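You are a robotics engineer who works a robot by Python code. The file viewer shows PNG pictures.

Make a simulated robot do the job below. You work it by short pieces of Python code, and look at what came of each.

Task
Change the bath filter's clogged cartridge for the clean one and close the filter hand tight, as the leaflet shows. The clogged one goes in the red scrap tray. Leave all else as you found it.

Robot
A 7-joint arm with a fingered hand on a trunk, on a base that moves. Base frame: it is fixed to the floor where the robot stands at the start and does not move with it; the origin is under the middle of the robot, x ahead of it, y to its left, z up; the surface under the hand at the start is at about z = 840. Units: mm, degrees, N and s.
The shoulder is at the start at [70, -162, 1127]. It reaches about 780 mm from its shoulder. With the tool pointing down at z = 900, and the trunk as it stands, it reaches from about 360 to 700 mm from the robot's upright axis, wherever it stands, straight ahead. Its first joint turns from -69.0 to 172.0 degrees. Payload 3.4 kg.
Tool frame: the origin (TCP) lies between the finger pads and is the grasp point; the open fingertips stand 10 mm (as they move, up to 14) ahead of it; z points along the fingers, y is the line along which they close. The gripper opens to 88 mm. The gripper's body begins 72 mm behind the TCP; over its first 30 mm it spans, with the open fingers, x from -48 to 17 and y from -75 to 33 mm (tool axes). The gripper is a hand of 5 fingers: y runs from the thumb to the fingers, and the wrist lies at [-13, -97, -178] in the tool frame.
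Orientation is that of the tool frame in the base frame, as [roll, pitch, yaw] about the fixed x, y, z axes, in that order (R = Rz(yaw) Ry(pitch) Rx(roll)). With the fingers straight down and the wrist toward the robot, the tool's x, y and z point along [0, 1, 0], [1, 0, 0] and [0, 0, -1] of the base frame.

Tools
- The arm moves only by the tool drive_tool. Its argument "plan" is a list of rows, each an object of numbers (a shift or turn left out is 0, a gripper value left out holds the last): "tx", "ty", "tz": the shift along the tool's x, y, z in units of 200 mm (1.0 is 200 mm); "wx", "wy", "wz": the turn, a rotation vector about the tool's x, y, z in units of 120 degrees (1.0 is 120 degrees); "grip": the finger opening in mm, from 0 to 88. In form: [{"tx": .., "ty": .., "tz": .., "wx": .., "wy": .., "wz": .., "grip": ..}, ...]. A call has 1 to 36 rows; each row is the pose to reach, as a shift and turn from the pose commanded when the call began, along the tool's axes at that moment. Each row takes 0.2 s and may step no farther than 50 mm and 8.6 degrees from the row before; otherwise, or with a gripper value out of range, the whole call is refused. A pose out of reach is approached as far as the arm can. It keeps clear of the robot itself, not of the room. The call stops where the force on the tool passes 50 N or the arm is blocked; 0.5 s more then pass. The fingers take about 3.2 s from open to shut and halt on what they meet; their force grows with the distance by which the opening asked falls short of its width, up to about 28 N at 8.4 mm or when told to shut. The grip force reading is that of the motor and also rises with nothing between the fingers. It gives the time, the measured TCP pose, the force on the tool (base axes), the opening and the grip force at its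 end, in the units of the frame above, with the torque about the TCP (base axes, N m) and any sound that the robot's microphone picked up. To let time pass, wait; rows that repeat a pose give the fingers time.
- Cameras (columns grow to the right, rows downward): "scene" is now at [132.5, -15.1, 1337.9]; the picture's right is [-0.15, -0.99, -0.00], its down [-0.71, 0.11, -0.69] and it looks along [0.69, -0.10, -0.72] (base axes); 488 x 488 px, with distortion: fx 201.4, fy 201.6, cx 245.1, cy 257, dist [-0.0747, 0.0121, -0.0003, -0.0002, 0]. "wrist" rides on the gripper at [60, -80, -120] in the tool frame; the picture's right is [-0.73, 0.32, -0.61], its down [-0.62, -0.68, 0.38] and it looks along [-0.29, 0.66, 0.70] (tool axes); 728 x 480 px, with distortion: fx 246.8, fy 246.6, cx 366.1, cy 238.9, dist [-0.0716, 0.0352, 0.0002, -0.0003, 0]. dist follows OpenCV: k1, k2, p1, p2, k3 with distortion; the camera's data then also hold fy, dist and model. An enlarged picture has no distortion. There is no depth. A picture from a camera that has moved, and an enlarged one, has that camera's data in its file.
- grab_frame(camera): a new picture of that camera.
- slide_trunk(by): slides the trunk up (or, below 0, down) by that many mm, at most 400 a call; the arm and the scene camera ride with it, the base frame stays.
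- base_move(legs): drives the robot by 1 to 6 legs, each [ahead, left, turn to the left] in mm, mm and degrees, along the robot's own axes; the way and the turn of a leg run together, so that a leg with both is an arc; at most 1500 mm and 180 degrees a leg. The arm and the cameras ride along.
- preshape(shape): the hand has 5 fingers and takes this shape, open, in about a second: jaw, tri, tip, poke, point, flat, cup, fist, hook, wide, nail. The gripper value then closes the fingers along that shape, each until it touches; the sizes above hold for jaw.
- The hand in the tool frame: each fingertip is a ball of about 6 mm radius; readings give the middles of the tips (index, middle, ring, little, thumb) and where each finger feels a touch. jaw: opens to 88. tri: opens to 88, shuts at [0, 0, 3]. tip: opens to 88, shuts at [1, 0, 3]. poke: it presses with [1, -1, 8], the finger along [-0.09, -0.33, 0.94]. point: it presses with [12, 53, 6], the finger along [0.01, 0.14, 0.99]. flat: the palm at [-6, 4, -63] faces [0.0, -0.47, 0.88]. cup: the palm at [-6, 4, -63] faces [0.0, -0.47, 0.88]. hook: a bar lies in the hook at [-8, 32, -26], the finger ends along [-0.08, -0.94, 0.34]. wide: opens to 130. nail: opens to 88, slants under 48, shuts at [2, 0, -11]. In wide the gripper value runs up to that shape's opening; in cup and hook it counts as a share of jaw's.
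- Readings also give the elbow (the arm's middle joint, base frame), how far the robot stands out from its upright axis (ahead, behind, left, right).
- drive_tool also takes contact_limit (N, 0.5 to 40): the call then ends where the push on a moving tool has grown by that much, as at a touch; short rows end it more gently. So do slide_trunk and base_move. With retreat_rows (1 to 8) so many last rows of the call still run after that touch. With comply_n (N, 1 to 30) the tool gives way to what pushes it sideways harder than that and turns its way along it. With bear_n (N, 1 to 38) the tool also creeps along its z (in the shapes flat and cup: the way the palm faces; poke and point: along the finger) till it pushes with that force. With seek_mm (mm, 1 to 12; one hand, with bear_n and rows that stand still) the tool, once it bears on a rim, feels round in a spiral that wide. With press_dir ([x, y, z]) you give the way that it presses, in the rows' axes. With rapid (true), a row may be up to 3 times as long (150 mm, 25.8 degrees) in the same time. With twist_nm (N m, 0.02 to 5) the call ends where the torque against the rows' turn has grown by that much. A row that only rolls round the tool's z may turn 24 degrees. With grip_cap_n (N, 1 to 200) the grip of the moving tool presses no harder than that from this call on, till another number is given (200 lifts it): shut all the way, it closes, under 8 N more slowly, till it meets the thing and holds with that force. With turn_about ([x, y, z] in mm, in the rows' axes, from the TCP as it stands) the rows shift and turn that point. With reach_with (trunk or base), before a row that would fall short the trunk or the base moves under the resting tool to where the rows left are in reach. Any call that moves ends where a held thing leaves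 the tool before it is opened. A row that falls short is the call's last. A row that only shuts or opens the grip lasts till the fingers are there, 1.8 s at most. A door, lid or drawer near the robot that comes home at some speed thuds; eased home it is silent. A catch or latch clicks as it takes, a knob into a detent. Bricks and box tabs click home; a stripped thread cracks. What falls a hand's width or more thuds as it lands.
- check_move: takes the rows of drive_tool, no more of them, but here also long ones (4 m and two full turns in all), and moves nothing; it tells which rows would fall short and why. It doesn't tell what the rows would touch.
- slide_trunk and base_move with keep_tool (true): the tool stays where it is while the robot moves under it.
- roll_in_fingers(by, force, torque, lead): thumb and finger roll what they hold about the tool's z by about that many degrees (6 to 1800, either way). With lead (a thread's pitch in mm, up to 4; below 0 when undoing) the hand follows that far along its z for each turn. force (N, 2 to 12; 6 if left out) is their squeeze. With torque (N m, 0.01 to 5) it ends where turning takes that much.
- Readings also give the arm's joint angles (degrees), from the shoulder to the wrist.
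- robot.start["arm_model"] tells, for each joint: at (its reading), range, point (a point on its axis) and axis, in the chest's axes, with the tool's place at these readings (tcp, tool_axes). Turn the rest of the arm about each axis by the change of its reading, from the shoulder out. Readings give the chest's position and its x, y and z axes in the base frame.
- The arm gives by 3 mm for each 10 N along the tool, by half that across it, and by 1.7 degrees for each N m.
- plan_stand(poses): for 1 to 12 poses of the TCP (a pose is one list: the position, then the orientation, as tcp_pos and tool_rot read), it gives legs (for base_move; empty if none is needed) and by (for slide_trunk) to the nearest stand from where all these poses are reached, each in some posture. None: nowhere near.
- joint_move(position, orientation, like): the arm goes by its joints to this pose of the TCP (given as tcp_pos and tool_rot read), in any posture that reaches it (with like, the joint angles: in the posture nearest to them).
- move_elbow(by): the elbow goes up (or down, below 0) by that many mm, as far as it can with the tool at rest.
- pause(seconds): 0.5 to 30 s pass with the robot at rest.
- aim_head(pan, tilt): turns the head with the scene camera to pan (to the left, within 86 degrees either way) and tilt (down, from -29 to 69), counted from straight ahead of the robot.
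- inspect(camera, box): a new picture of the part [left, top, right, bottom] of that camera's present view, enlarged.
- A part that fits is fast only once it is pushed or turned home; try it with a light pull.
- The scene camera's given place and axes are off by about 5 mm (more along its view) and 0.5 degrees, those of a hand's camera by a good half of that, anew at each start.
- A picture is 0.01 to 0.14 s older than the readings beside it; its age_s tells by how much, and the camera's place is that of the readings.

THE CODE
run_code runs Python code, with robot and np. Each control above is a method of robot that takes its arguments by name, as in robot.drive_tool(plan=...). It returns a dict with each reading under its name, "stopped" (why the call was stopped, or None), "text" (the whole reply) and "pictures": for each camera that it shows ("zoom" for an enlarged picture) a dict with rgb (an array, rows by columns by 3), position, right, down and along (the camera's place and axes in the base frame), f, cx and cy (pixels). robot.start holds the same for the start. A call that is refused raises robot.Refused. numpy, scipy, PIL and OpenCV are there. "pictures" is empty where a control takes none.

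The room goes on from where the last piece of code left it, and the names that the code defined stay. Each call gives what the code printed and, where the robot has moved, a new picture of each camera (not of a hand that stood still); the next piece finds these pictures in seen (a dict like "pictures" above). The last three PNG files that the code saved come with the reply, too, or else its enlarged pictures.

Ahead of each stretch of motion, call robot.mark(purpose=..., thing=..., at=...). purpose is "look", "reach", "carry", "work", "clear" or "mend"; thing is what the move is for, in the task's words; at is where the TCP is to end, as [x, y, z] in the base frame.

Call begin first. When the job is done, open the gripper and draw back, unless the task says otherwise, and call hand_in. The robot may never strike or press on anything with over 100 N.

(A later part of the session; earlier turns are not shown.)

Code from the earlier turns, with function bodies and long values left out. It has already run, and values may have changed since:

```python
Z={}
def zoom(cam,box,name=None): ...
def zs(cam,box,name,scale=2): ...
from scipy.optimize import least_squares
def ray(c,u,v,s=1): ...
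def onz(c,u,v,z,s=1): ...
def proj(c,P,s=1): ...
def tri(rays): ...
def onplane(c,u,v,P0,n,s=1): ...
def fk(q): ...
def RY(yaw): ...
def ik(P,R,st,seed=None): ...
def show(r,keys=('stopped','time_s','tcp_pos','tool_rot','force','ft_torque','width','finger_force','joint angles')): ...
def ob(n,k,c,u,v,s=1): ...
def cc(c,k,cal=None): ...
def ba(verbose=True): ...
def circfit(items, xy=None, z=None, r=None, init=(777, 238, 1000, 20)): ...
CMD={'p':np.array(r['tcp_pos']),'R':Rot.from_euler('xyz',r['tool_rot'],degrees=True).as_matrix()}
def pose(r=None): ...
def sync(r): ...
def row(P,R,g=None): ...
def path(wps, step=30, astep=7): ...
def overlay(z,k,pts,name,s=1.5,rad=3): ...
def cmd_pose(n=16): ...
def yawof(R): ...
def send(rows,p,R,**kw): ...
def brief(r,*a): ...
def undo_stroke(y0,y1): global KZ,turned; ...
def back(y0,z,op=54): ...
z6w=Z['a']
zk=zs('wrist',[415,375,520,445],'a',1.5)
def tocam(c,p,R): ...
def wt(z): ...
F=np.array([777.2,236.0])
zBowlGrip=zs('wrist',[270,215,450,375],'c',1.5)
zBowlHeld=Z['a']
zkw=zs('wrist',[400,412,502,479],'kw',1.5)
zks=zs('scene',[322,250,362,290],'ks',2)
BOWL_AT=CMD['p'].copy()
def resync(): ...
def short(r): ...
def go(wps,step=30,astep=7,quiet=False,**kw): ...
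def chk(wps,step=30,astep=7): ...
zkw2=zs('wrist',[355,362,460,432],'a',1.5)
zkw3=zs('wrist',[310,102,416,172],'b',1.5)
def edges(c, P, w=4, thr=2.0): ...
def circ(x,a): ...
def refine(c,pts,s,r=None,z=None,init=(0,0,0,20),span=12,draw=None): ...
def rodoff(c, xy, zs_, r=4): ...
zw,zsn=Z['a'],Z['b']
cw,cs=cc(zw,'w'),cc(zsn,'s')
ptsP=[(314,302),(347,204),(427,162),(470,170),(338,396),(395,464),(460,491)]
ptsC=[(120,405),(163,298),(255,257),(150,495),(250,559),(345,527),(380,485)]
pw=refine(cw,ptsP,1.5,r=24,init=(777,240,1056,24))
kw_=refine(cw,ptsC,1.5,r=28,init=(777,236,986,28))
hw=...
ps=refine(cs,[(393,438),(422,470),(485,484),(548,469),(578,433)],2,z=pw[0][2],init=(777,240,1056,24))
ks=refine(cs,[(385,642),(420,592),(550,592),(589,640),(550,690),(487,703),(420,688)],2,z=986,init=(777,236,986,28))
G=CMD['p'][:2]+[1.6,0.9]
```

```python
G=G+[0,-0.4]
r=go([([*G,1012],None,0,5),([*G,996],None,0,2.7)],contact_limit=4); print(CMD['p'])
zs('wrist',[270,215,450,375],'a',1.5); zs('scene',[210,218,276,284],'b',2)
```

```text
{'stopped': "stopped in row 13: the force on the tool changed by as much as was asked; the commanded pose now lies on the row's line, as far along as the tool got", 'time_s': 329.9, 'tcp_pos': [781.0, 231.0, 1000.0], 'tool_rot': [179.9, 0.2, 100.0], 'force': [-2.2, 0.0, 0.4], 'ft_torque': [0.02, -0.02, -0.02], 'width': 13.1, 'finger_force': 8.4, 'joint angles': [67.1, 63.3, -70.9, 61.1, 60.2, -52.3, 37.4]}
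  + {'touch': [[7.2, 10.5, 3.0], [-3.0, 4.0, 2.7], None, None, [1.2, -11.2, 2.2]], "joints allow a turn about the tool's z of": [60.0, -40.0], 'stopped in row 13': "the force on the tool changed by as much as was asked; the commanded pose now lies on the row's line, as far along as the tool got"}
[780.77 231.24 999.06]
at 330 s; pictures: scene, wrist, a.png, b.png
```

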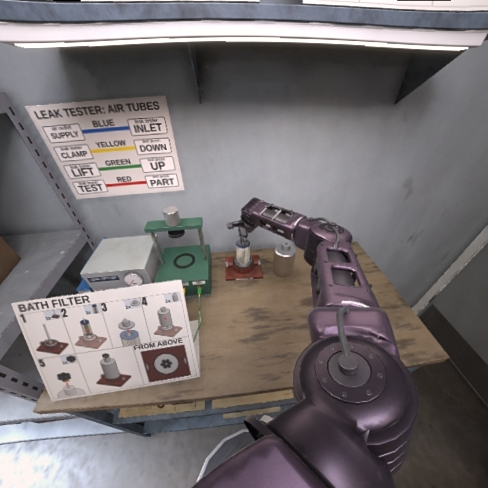

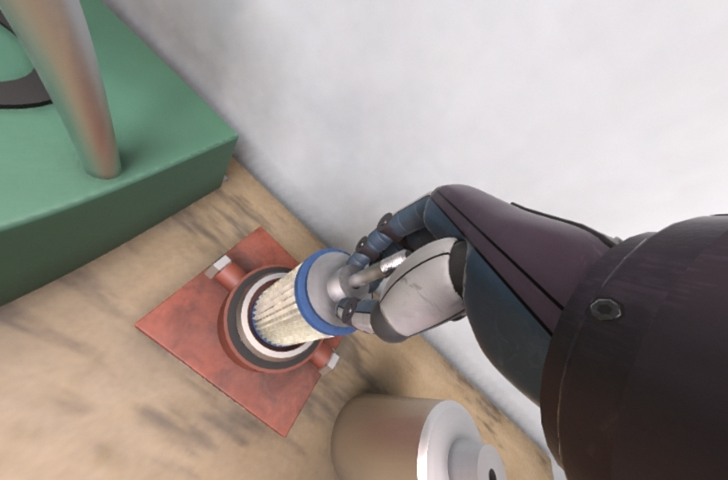

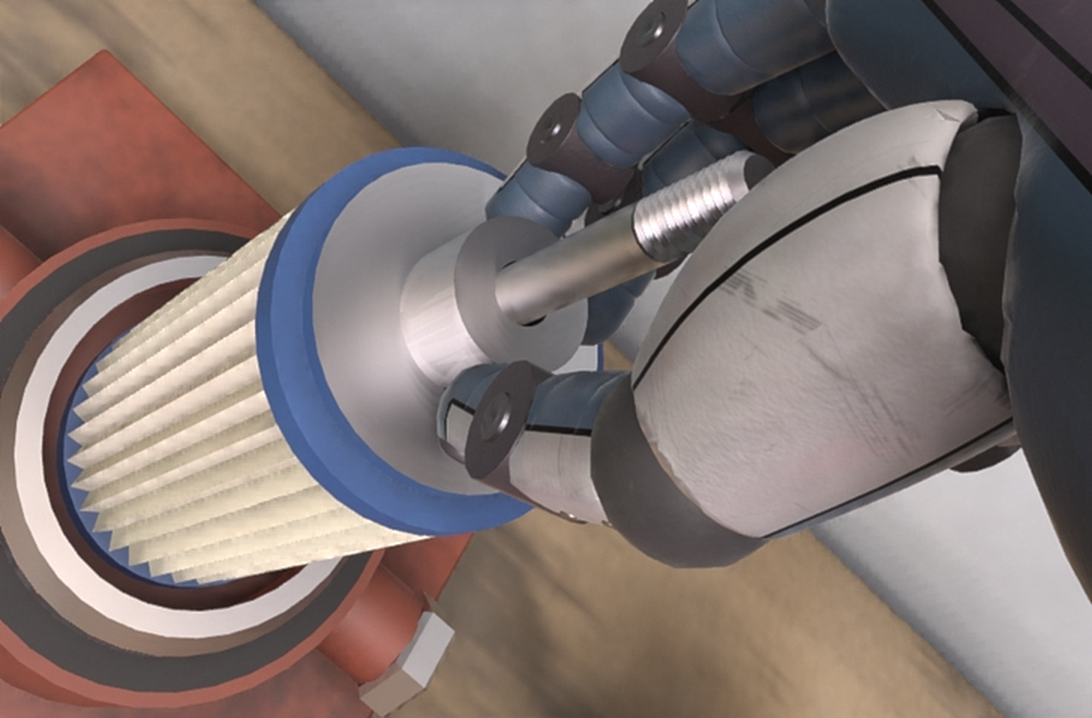

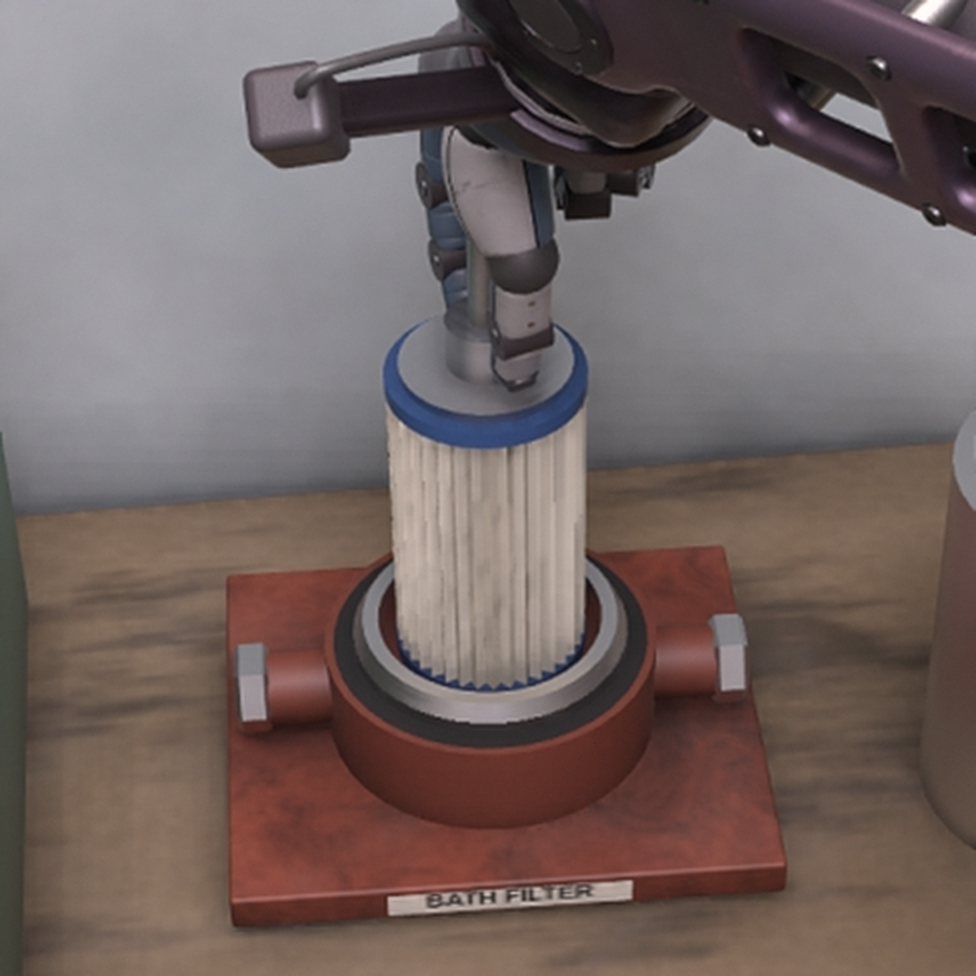

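```python
robot.mark(purpose='clear',thing='pressure plate of the bath filter',at=[779,232,1072])
r=go([(CMD['p'],None,36)],quiet=True)
robot.mark(purpose='reach',thing='bowl of the bath filter',at=BOWL_AT.tolist())
B=BOWL_AT[:2]
r=go([([779,232,1020],100,40,11),([779,232,1070],100,50,25),([773,190,1078],98,54,30),([760,100,1055],92,54,35),([*B,1022],90,54,25),([*B,1008],90,54,14)])
zs('wrist',[270,215,450,375],'a',1.5); zs('scene',[210,218,276,284],'b',2)
```

```text
{'stopped': None, 'time_s': 334.3, 'tcp_pos': [757.0, 65.3, 1010.0], 'tool_rot': [-179.9, -0.1, 90.3], 'force': [-0.1, 1.1, 0.0], 'ft_torque': [0.01, -0.02, 0.01], 'width': 53.4, 'finger_force': 0.0, 'joint angles': [58.0, 85.0, -70.4, 70.4, 69.4, -45.9, 38.0]}
  + {"joints allow a turn about the tool's z of": [80.0, -50.0]}
at 334 s; pictures: scene, wrist, a.png, b.png
```

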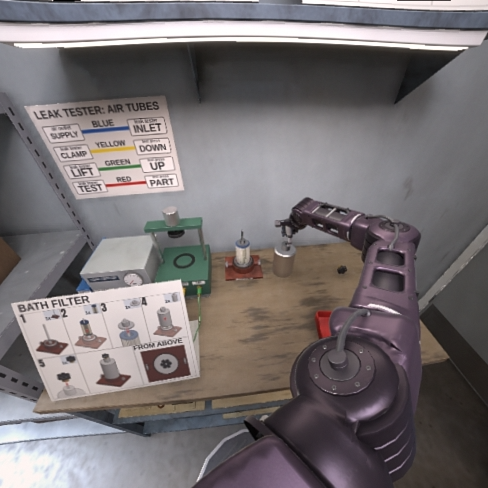

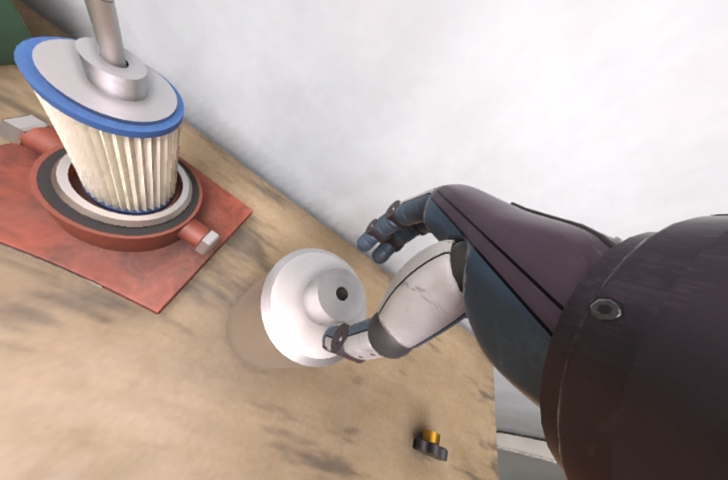

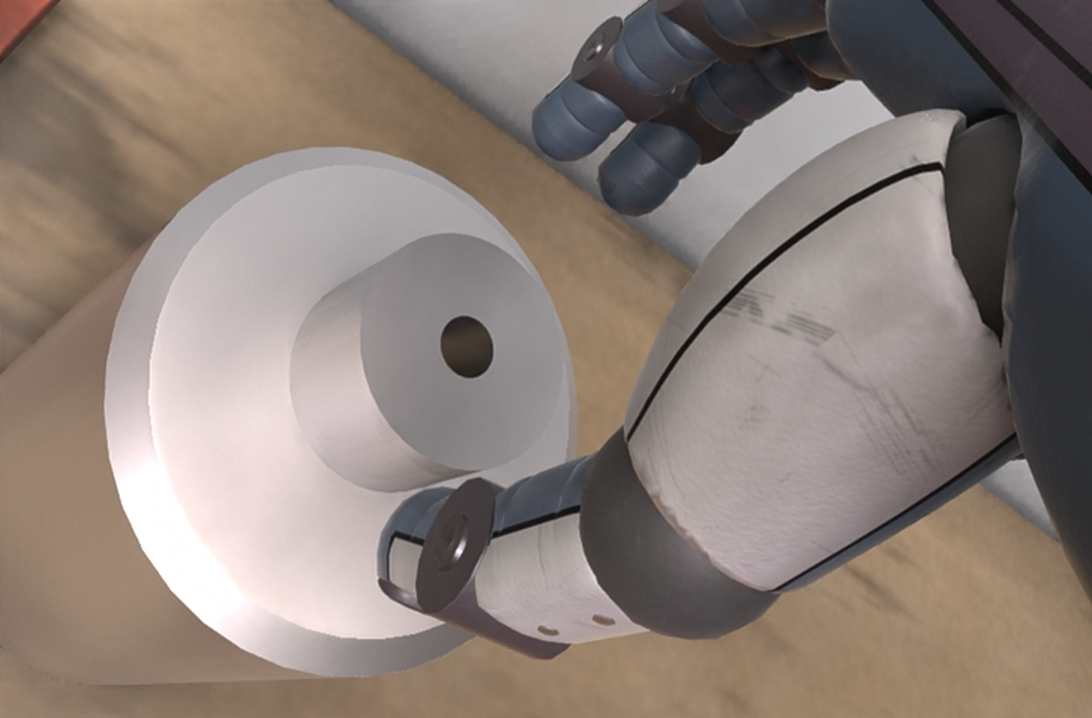

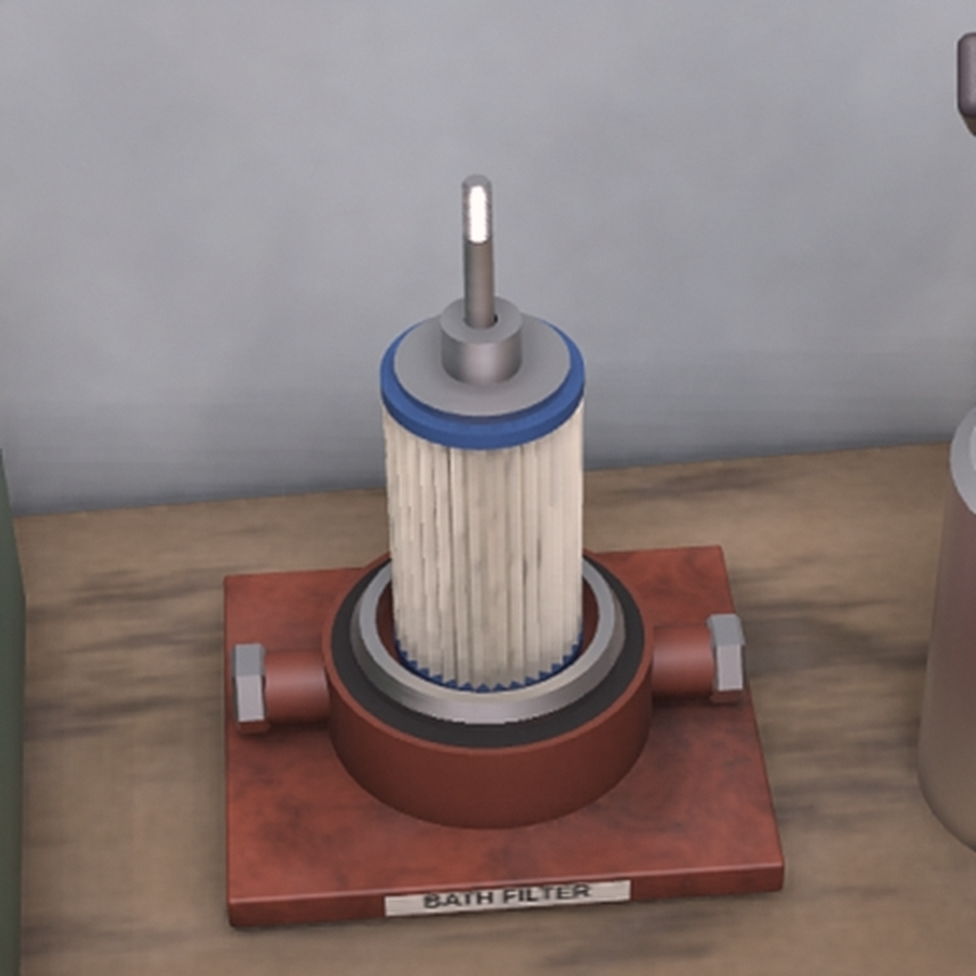

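```python
ptsB=[(233,305),(275,160),(345,100),(425,83),(500,103),(260,440),(330,545),(420,602),(490,613),(560,595)]
ptsN=[(483,240),(505,172),(560,147),(625,168),(680,235),(500,315),(540,378)]
ob_=refine(wt(zBowlGrip),ptsB,1.5,r=39,init=(0,0,12,39),span=8); on_=refine(wt(zBowlGrip),[(u+2,v+2) for u,v in ptsN],1.5,r=18,init=(0,0,-12,18),span=8); print('old',ob_,on_)
c=wt(Z['a'])
nb=refine(c,[(149,390),(190,250),(260,185),(340,164),(420,182),(180,520),(260,607),(375,639),(430,629)],1.5,r=39,init=(0,0,42,39),span=8)
nn=refine(c,[(360,325),(385,258),(450,232),(515,260),(385,410),(430,460),(480,470)],1.5,r=18,init=(0,0,18,18),span=8); print('new',nb,nn)
d=CMD['R']@np.r_[nb[0][:2]-ob_[0][:2],0]; print(d)
B2=B+np.clip(d[:2],-3,3)
r=go([([*B2,995],90,52,7),([*B2,978.5],90,50,6)],quiet=True)
r=go([(CMD['p'],None,0)],grip_cap_n=20); print(r['fingertips'])
zs('wrist',[270,215,450,375],'a',1.5)
W=[([*B2,1000],90,0,11),([*B2,1090],90,0,24),([758,80,1160],92,0,26),([765,125,1200],95,0,22),([774,205,1208],99,0,22),([*F,1207],100,0,11),([*F,1196],100,0,11)]
chk(W)
```

```text
old (array([ 1.52, -0.72, 11.78, 39.  ]), 0.05, 86) (array([  1.49,  -0.76, -14.25,  18.  ]), 0.04, 57)
new (array([ 0.19, -1.96, 44.73, 39.  ]), 0.06, 67) (array([ 0.4 , -2.19, 18.44, 18.  ]), 0.06, 53)
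[-1.24 -1.34 -0.  ]
{'stopped': None, 'time_s': 337.6, 'tcp_pos': [755.4, 64.3, 979.8], 'tool_rot': [-179.9, -0.1, 90.3], 'force': [0.8, 0.2, 0.9], 'ft_torque': [0.0, 0.0, 0.0], 'width': 25.7, 'finger_force': 20.4, 'joint angles': [54.5, 83.3, -72.2, 68.5, 68.8, -40.9, 40.1]}
  + {'mean force': [0.72, 0.15, 0.14], 'touch': [[7.2, 17.4, 3.4], [-6.4, 17.4, 3.0], None, None, [0.6, -16.7, 1.9]], "joints allow a turn about the tool's z of": [80.0, -10.0]}
[[8.4, 19.5, 2.9], [-6.9, 19.8, 3.2], [-21.0, -6.1, -51.1], [-29.9, -5.8, -56.8], [0.3, -19.5, 2.1]]
20 every row is in reach
at 338 s; pictures: scene, wrist, a.png
```

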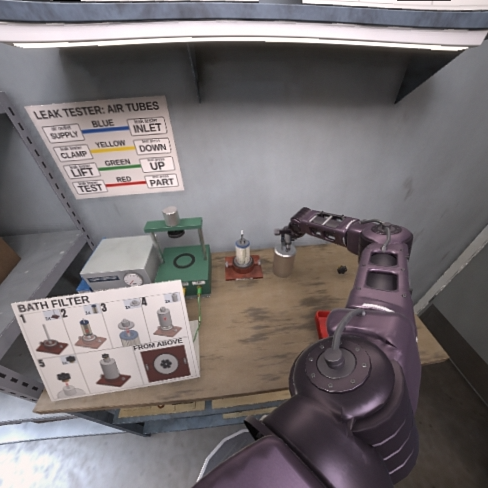

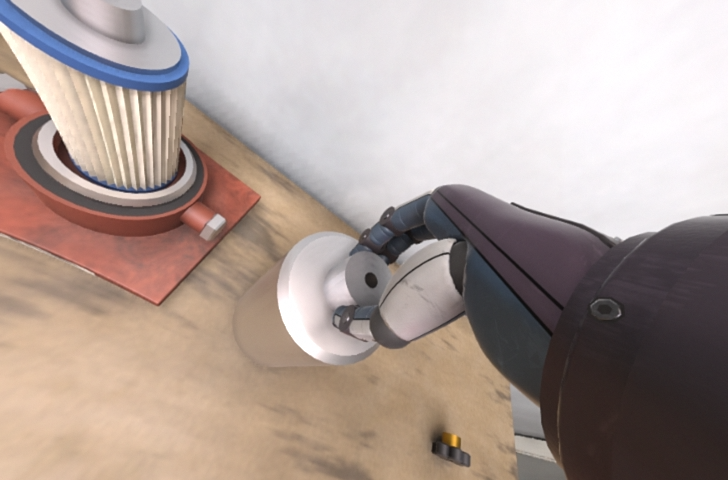

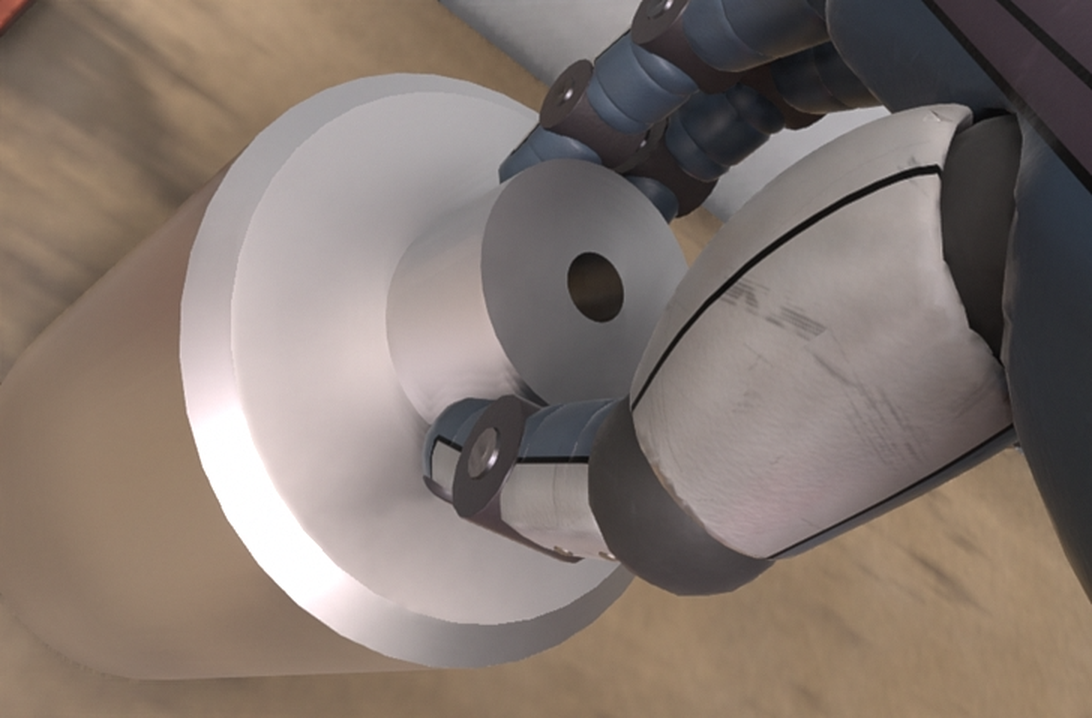

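```python
robot.mark(purpose='carry',thing='bowl of the bath filter',at=[*F,1023])
r=go(W)
zs('wrist',[270,215,450,375],'a',1.5); zs('scene',[180,160,305,285],'b',2)
```

```text
{'stopped': None, 'time_s': 342.1, 'tcp_pos': [777.6, 236.2, 1193.2], 'tool_rot': [-179.9, -0.2, 100.0], 'force': [-0.5, 0.1, -2.9], 'ft_torque': [0.02, 0.0, 0.02], 'width': 24.4, 'finger_force': 19.5, 'joint angles': [100.8, 63.2, -83.1, 61.6, 67.9, -74.5, 30.0]}
  + {'touch': [[6.0, 17.3, 3.0], [-7.6, 17.2, 4.2], None, None, [-0.1, -16.8, 1.6]], "joints allow a turn about the tool's z of": [50.0, -40.0]}
at 342 s; pictures: scene, wrist, a.png, b.png
```

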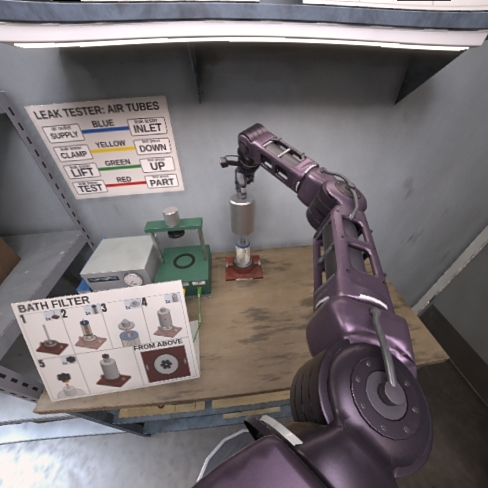

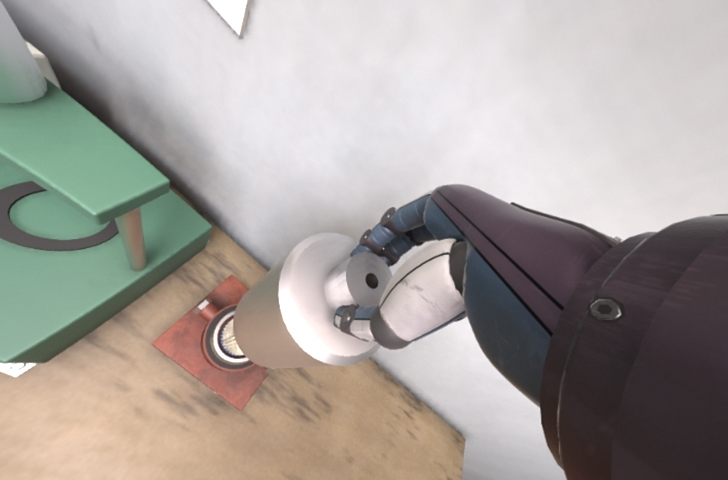

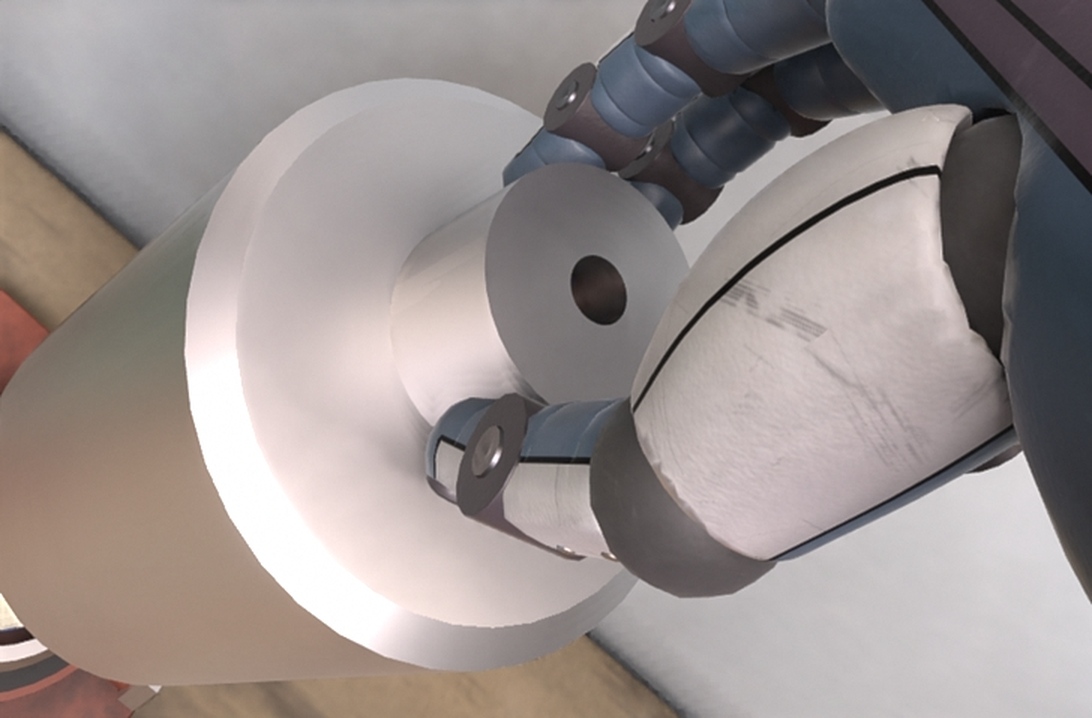

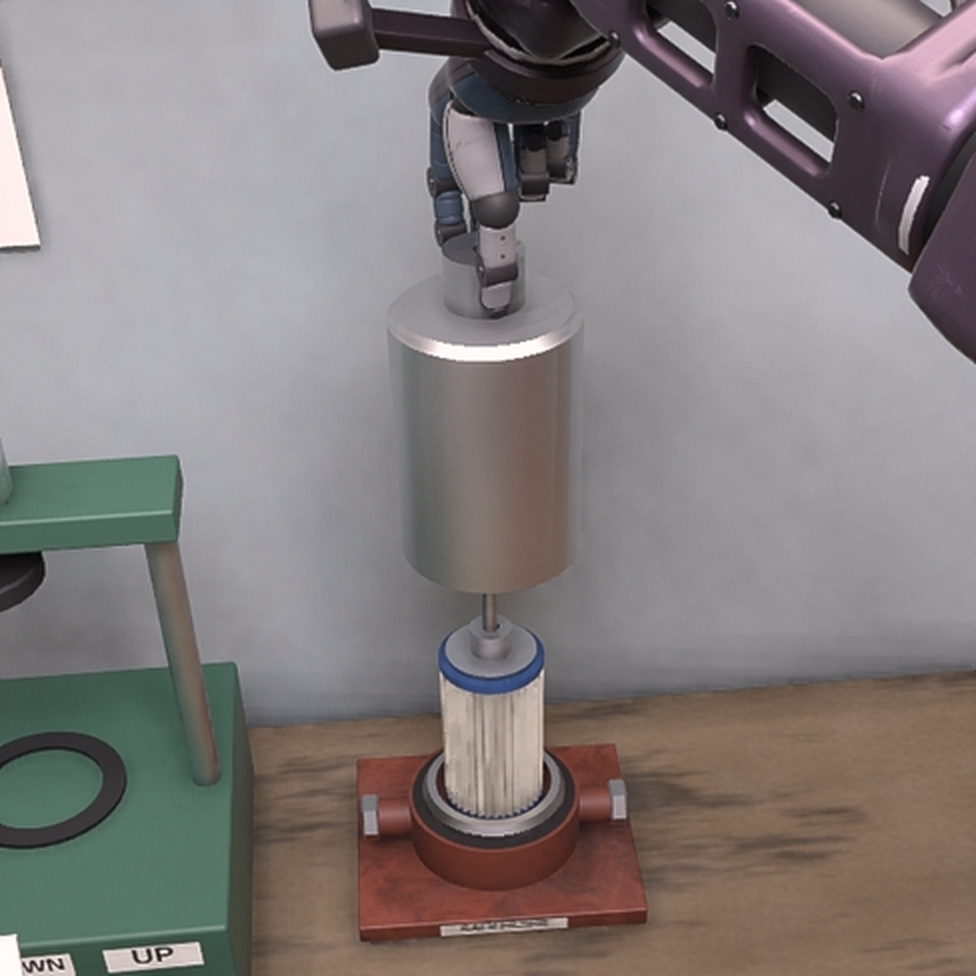

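```python
c=wt(Z['a'])
ptsN2=[(485,258),(507,189),(562,164),(627,185),(682,252),(502,332),(540,393)]
nn=refine(c,ptsN2,1.5,r=18,init=(0,0,-12,18),span=8); nb=refine(c,[(u+4,v+14) for u,v in ptsB],1.5,r=39,init=(0,0,12,39),span=8); print(nn,nb)
print('old held',refine(wt(zBowlHeld),ptsN,1.5,r=18,init=(0,0,-12,18),span=8))
d=CMD['R']@np.r_[np.array([1.4,-0.9])-nn[0][:2],0]; G=F+d[:2]; print(G)
r=go([([*G,1180],100,0,8),([*G,1095],100,0,17),([*G,1076],100,0,7)])
zs('wrist',[190,215,450,395],'a',1.5); zs('scene',[205,205,281,281],'b',2)
```

```text
(array([  0.01,  -1.39, -12.73,  18.  ]), 0.06, 53) (array([-0.27, -1.41, 13.36, 39.  ]), 0.09, 72)
old held (array([  1.73,  -0.22, -13.67,  18.  ]), 0.04, 59)
[777.44 237.45]
{'stopped': None, 'time_s': 344.9, 'tcp_pos': [777.9, 239.0, 1075.2], 'tool_rot': [-180.0, 0.1, 99.9], 'force': [-0.5, 0.6, -3.4], 'ft_torque': [0.05, -0.03, 0.03], 'width': 24.4, 'finger_force': 19.5, 'joint angles': [84.8, 65.9, -84.1, 66.1, 65.6, -59.6, 38.3]}
  + {'touch': [[7.1, 16.6, 3.4], [-6.9, 16.5, 4.0], None, None, [-0.8, -17.3, 2.2]], "joints allow a turn about the tool's z of": [70.0, -50.0]}
at 345 s; pictures: scene, wrist, a.png, b.png
```

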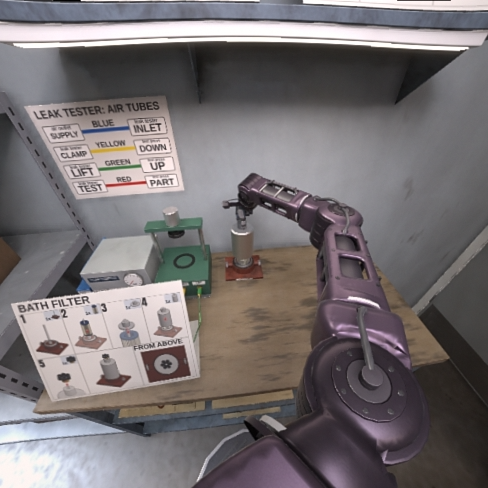

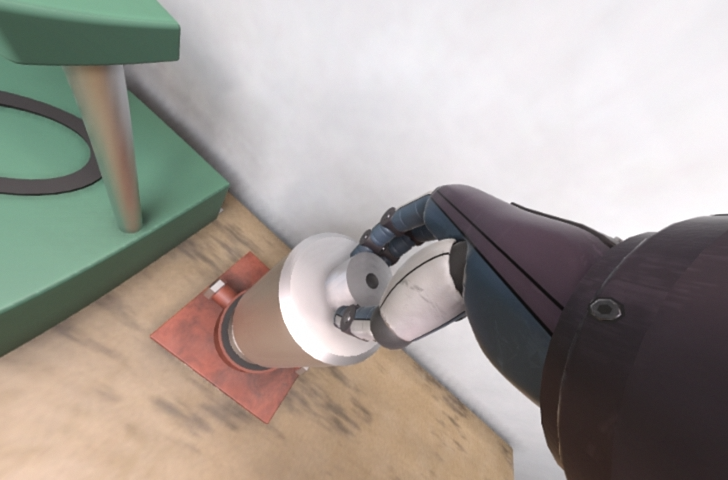

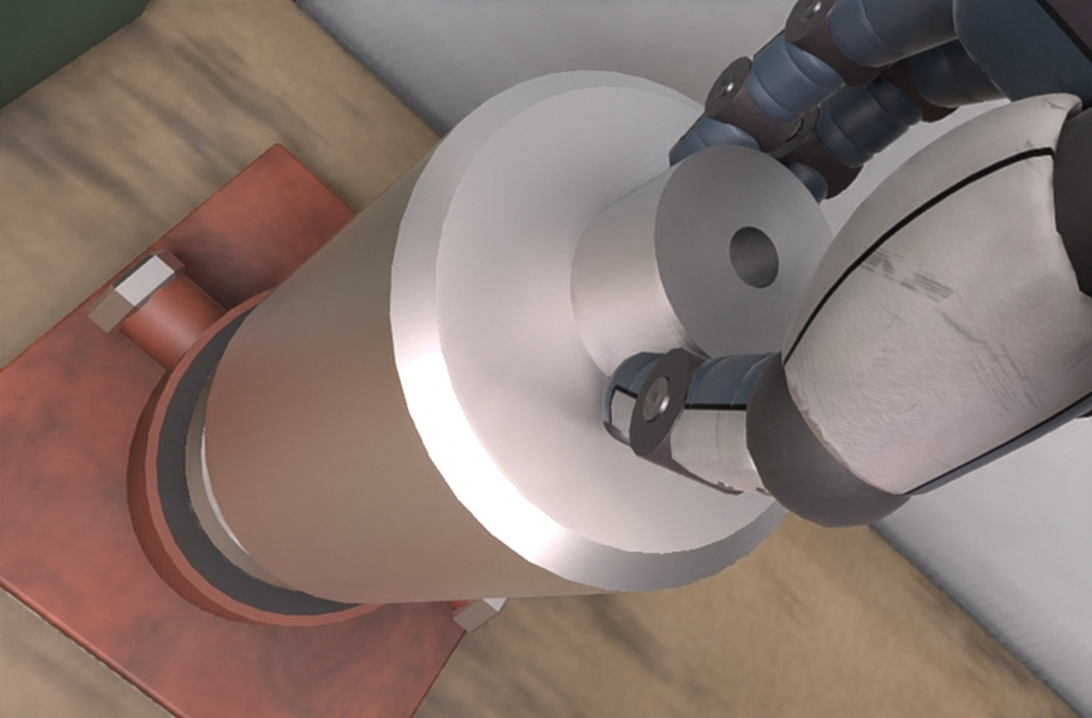

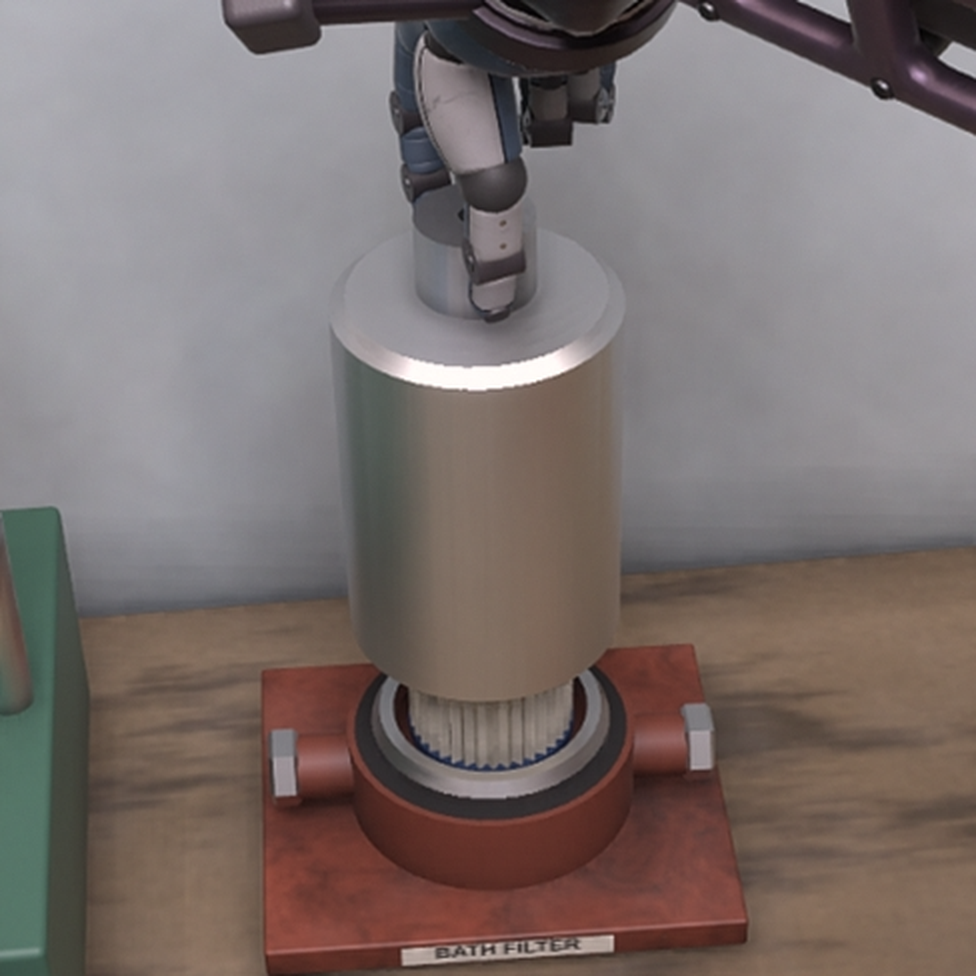

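```python
cw,cs=cc(Z['a'],'w'),cc(Z['b'],'s')
bw=refine(cw,[(436,275),(470,160),(530,104),(605,86),(670,101),(460,400),(520,490),(600,542),(660,553),(725,537)],1.5,r=39,init=(777,237,1062,39),span=8)
gw=refine(cw,[(158,465),(180,380),(225,325),(175,535),(230,595),(310,616)],1.5,z=886,init=(777,237,886,46),span=8)
print('wrist',bw,gw)
gs=refine(cs,[(358,725),(385,780),(440,811),(492,819),(545,808),(600,775),(627,720),(368,682)],2,z=886,init=(777,237,886,46),span=8)
bs=refine(cs,[(344,295),(375,340),(477,367),(575,340),(611,292),(375,252),(580,250)],2,r=39,init=(777,237,1062,39),span=8)
print('scene',bs,gs)
c6=cc(z6w,'w')
print('seated',refine(c6,[(412,385),(445,275),(500,222),(565,208),(630,228),(440,485),(500,545),(570,561)],1.5,r=39,init=(777,237,1010,39),span=8),refine(c6,[(257,475),(275,400),(315,348),(275,535),(330,590),(395,606)],1.5,z=886,init=(777,237,886,46),span=8))
```

```text
wrist (array([ 777.26,  237.85, 1060.38,   39.  ]), 0.07, 87) (array([777.57, 236.6 , 886.  ,  46.24]), 0.05, 52)
scene (array([ 778.31,  237.18, 1060.82,   39.  ]), 0.17, 59) (array([776.79, 235.85, 886.  ,  46.47]), 0.06, 69)
seated (array([ 777.14,  237.18, 1010.8 ,   39.  ]), 0.06, 62) (array([777.4 , 236.51, 886.  ,  46.46]), 0.05, 54)
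at 345 s; pictures: none, as the robot has not moved
```

```python
G=G+[-0.2,-1.0]
r=go([([*G,1073],None,0,3),([*G,1054],None,0,2.5),([*G,1018],None,0,4)],contact_limit=4.5); print(CMD['p'])
zs('wrist',[190,215,450,395],'a',1.5); zs('scene',[210,218,276,284],'b',2)
```

```text
{'stopped': "stopped in row 19: the force on the tool changed by as much as was asked; the commanded pose now lies on the row's line, as far along as the tool got", 'time_s': 349.4, 'tcp_pos': [776.9, 235.6, 1023.5], 'tool_rot': [-180.0, 0.1, 99.9], 'force': [0.0, 0.4, -1.5], 'ft_torque': [-0.01, -0.05, -0.03], 'width': 24.5, 'finger_force': 19.9, 'joint angles': [81.0, 65.1, -89.2, 64.3, 66.0, -51.5, 41.3]}
  + {'touch': [[6.2, 17.0, 3.3], [-7.5, 17.1, 4.5], None, None, [-0.6, -16.4, 1.6]], "joints allow a turn about the tool's z of": [70.0, -50.0], 'stopped in row 19': "the force on the tool changed by as much as was asked; the commanded pose now lies on the row's line, as far along as the tool got"}
[ 777.46  236.97 1022.93]
at 349 s; pictures: scene, wrist, a.png, b.png
```

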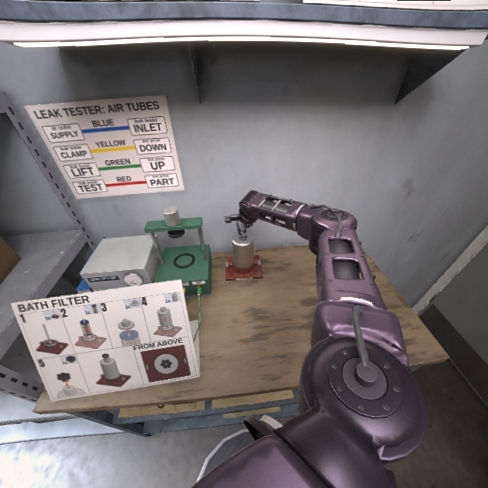

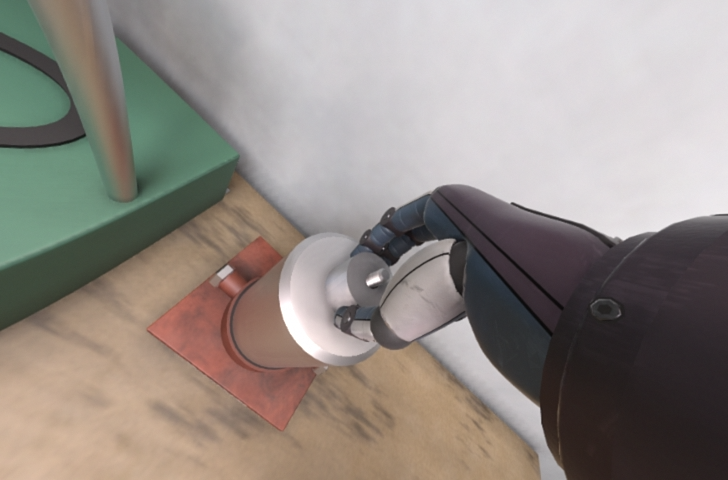

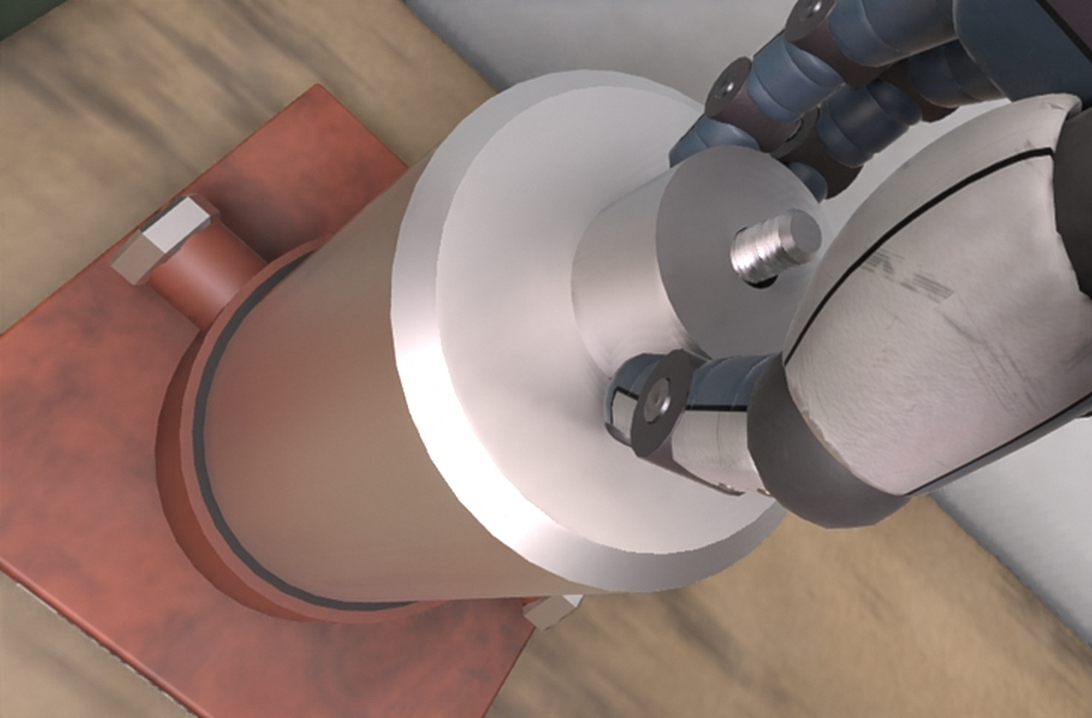

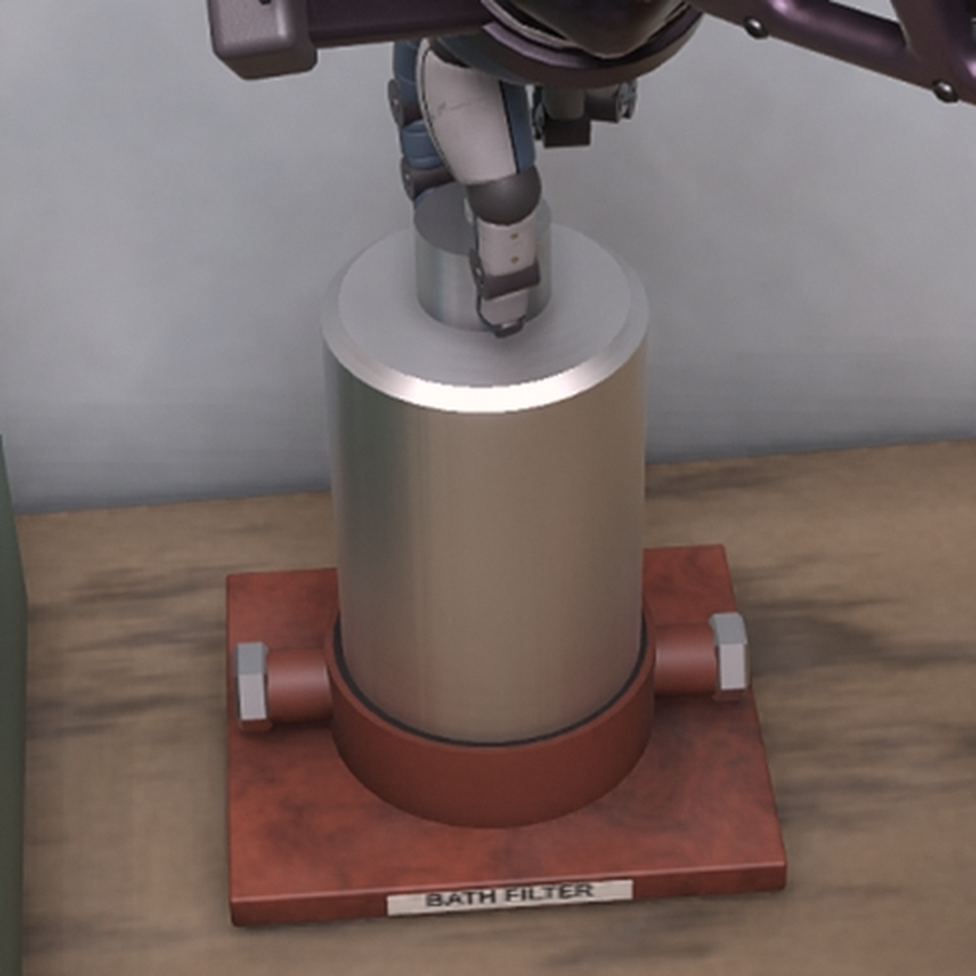

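```python
KO=[(cc(zkw3,'w'),1.5,(550,397),[(523,340),(597,345),(623,408),(585,455),(499,446),(475,400)]),
    (cc(zks,'s'),2,(499,506),[(455,485),(514,456),(563,482),(548,525),(483,552),(436,537)]),
    (cc(zkw2,'w'),1.5,(489,401),[(472,379),(533,404)])]
K0,e=tri([ray(c,*ctr,s) for c,s,ctr,v in KO]); print(K0,e)
def kframe(az,el,ph):
    a=np.array([np.cos(az)*np.cos(el),np.sin(az)*np.cos(el),np.sin(el)]); h=np.array([-np.sin(az),np.cos(az),0]); u=np.cross(a,h)
    return a,h*np.cos(ph)+u*np.sin(ph),-h*np.sin(ph)+u*np.cos(ph)
def f(x):
    a,h,u=kframe(*x[:3]); an=np.radians(30+60*np.arange(6)); V=K0+x[3]*(np.outer(np.cos(an),h)+np.outer(np.sin(an),u)); res=[]
    for c,s,ctr,vs in KO:
        uv=proj(c,V,s)-proj(c,K0,s)+ctr
        for v in vs: d=uv-v; res+=list(d[np.argmin((d**2).sum(1))])
    return res
o=least_squares(f,[0,0,0,12.2]); print(np.degrees(o.x[:3]),o.x[3],np.std(o.fun))
def kmodel(K,a,h,u):
    P=[]
    for dep in (1.2,8.8):
        for k in range(6):
            for t in np.radians(np.linspace(-90,90,9)):
                b=np.radians(60*k); P.append(K+dep*a+15*(np.cos(b)*h+np.sin(b)*u)+7.2*(np.cos(b+t)*h+np.sin(b+t)*u))
    for t in np.radians(np.arange(0,360,15)): P.append(K+24*a+10.6*(np.cos(t)*h+np.sin(t)*u))
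    return np.array(P)
M=kmodel(K0,*kframe(*o.x[:3]))
overlay(zk,'w',M,'a',1.5,2);overlay(zkw,'w',M,'b',1.5,2);overlay(zkw3,'w',M,'c',1.5,2)
```

```text
[ 717.4  -194.81  860.07] [np.float64(1.8432191359635381), np.float64(2.045081156989697), np.float64(0.7647648326109595)]
[-0.25 -2.57 -0.6 ] 12.148824980591753 3.2944900506619597
at 349 s; pictures: a.png, b.png, c.png
```

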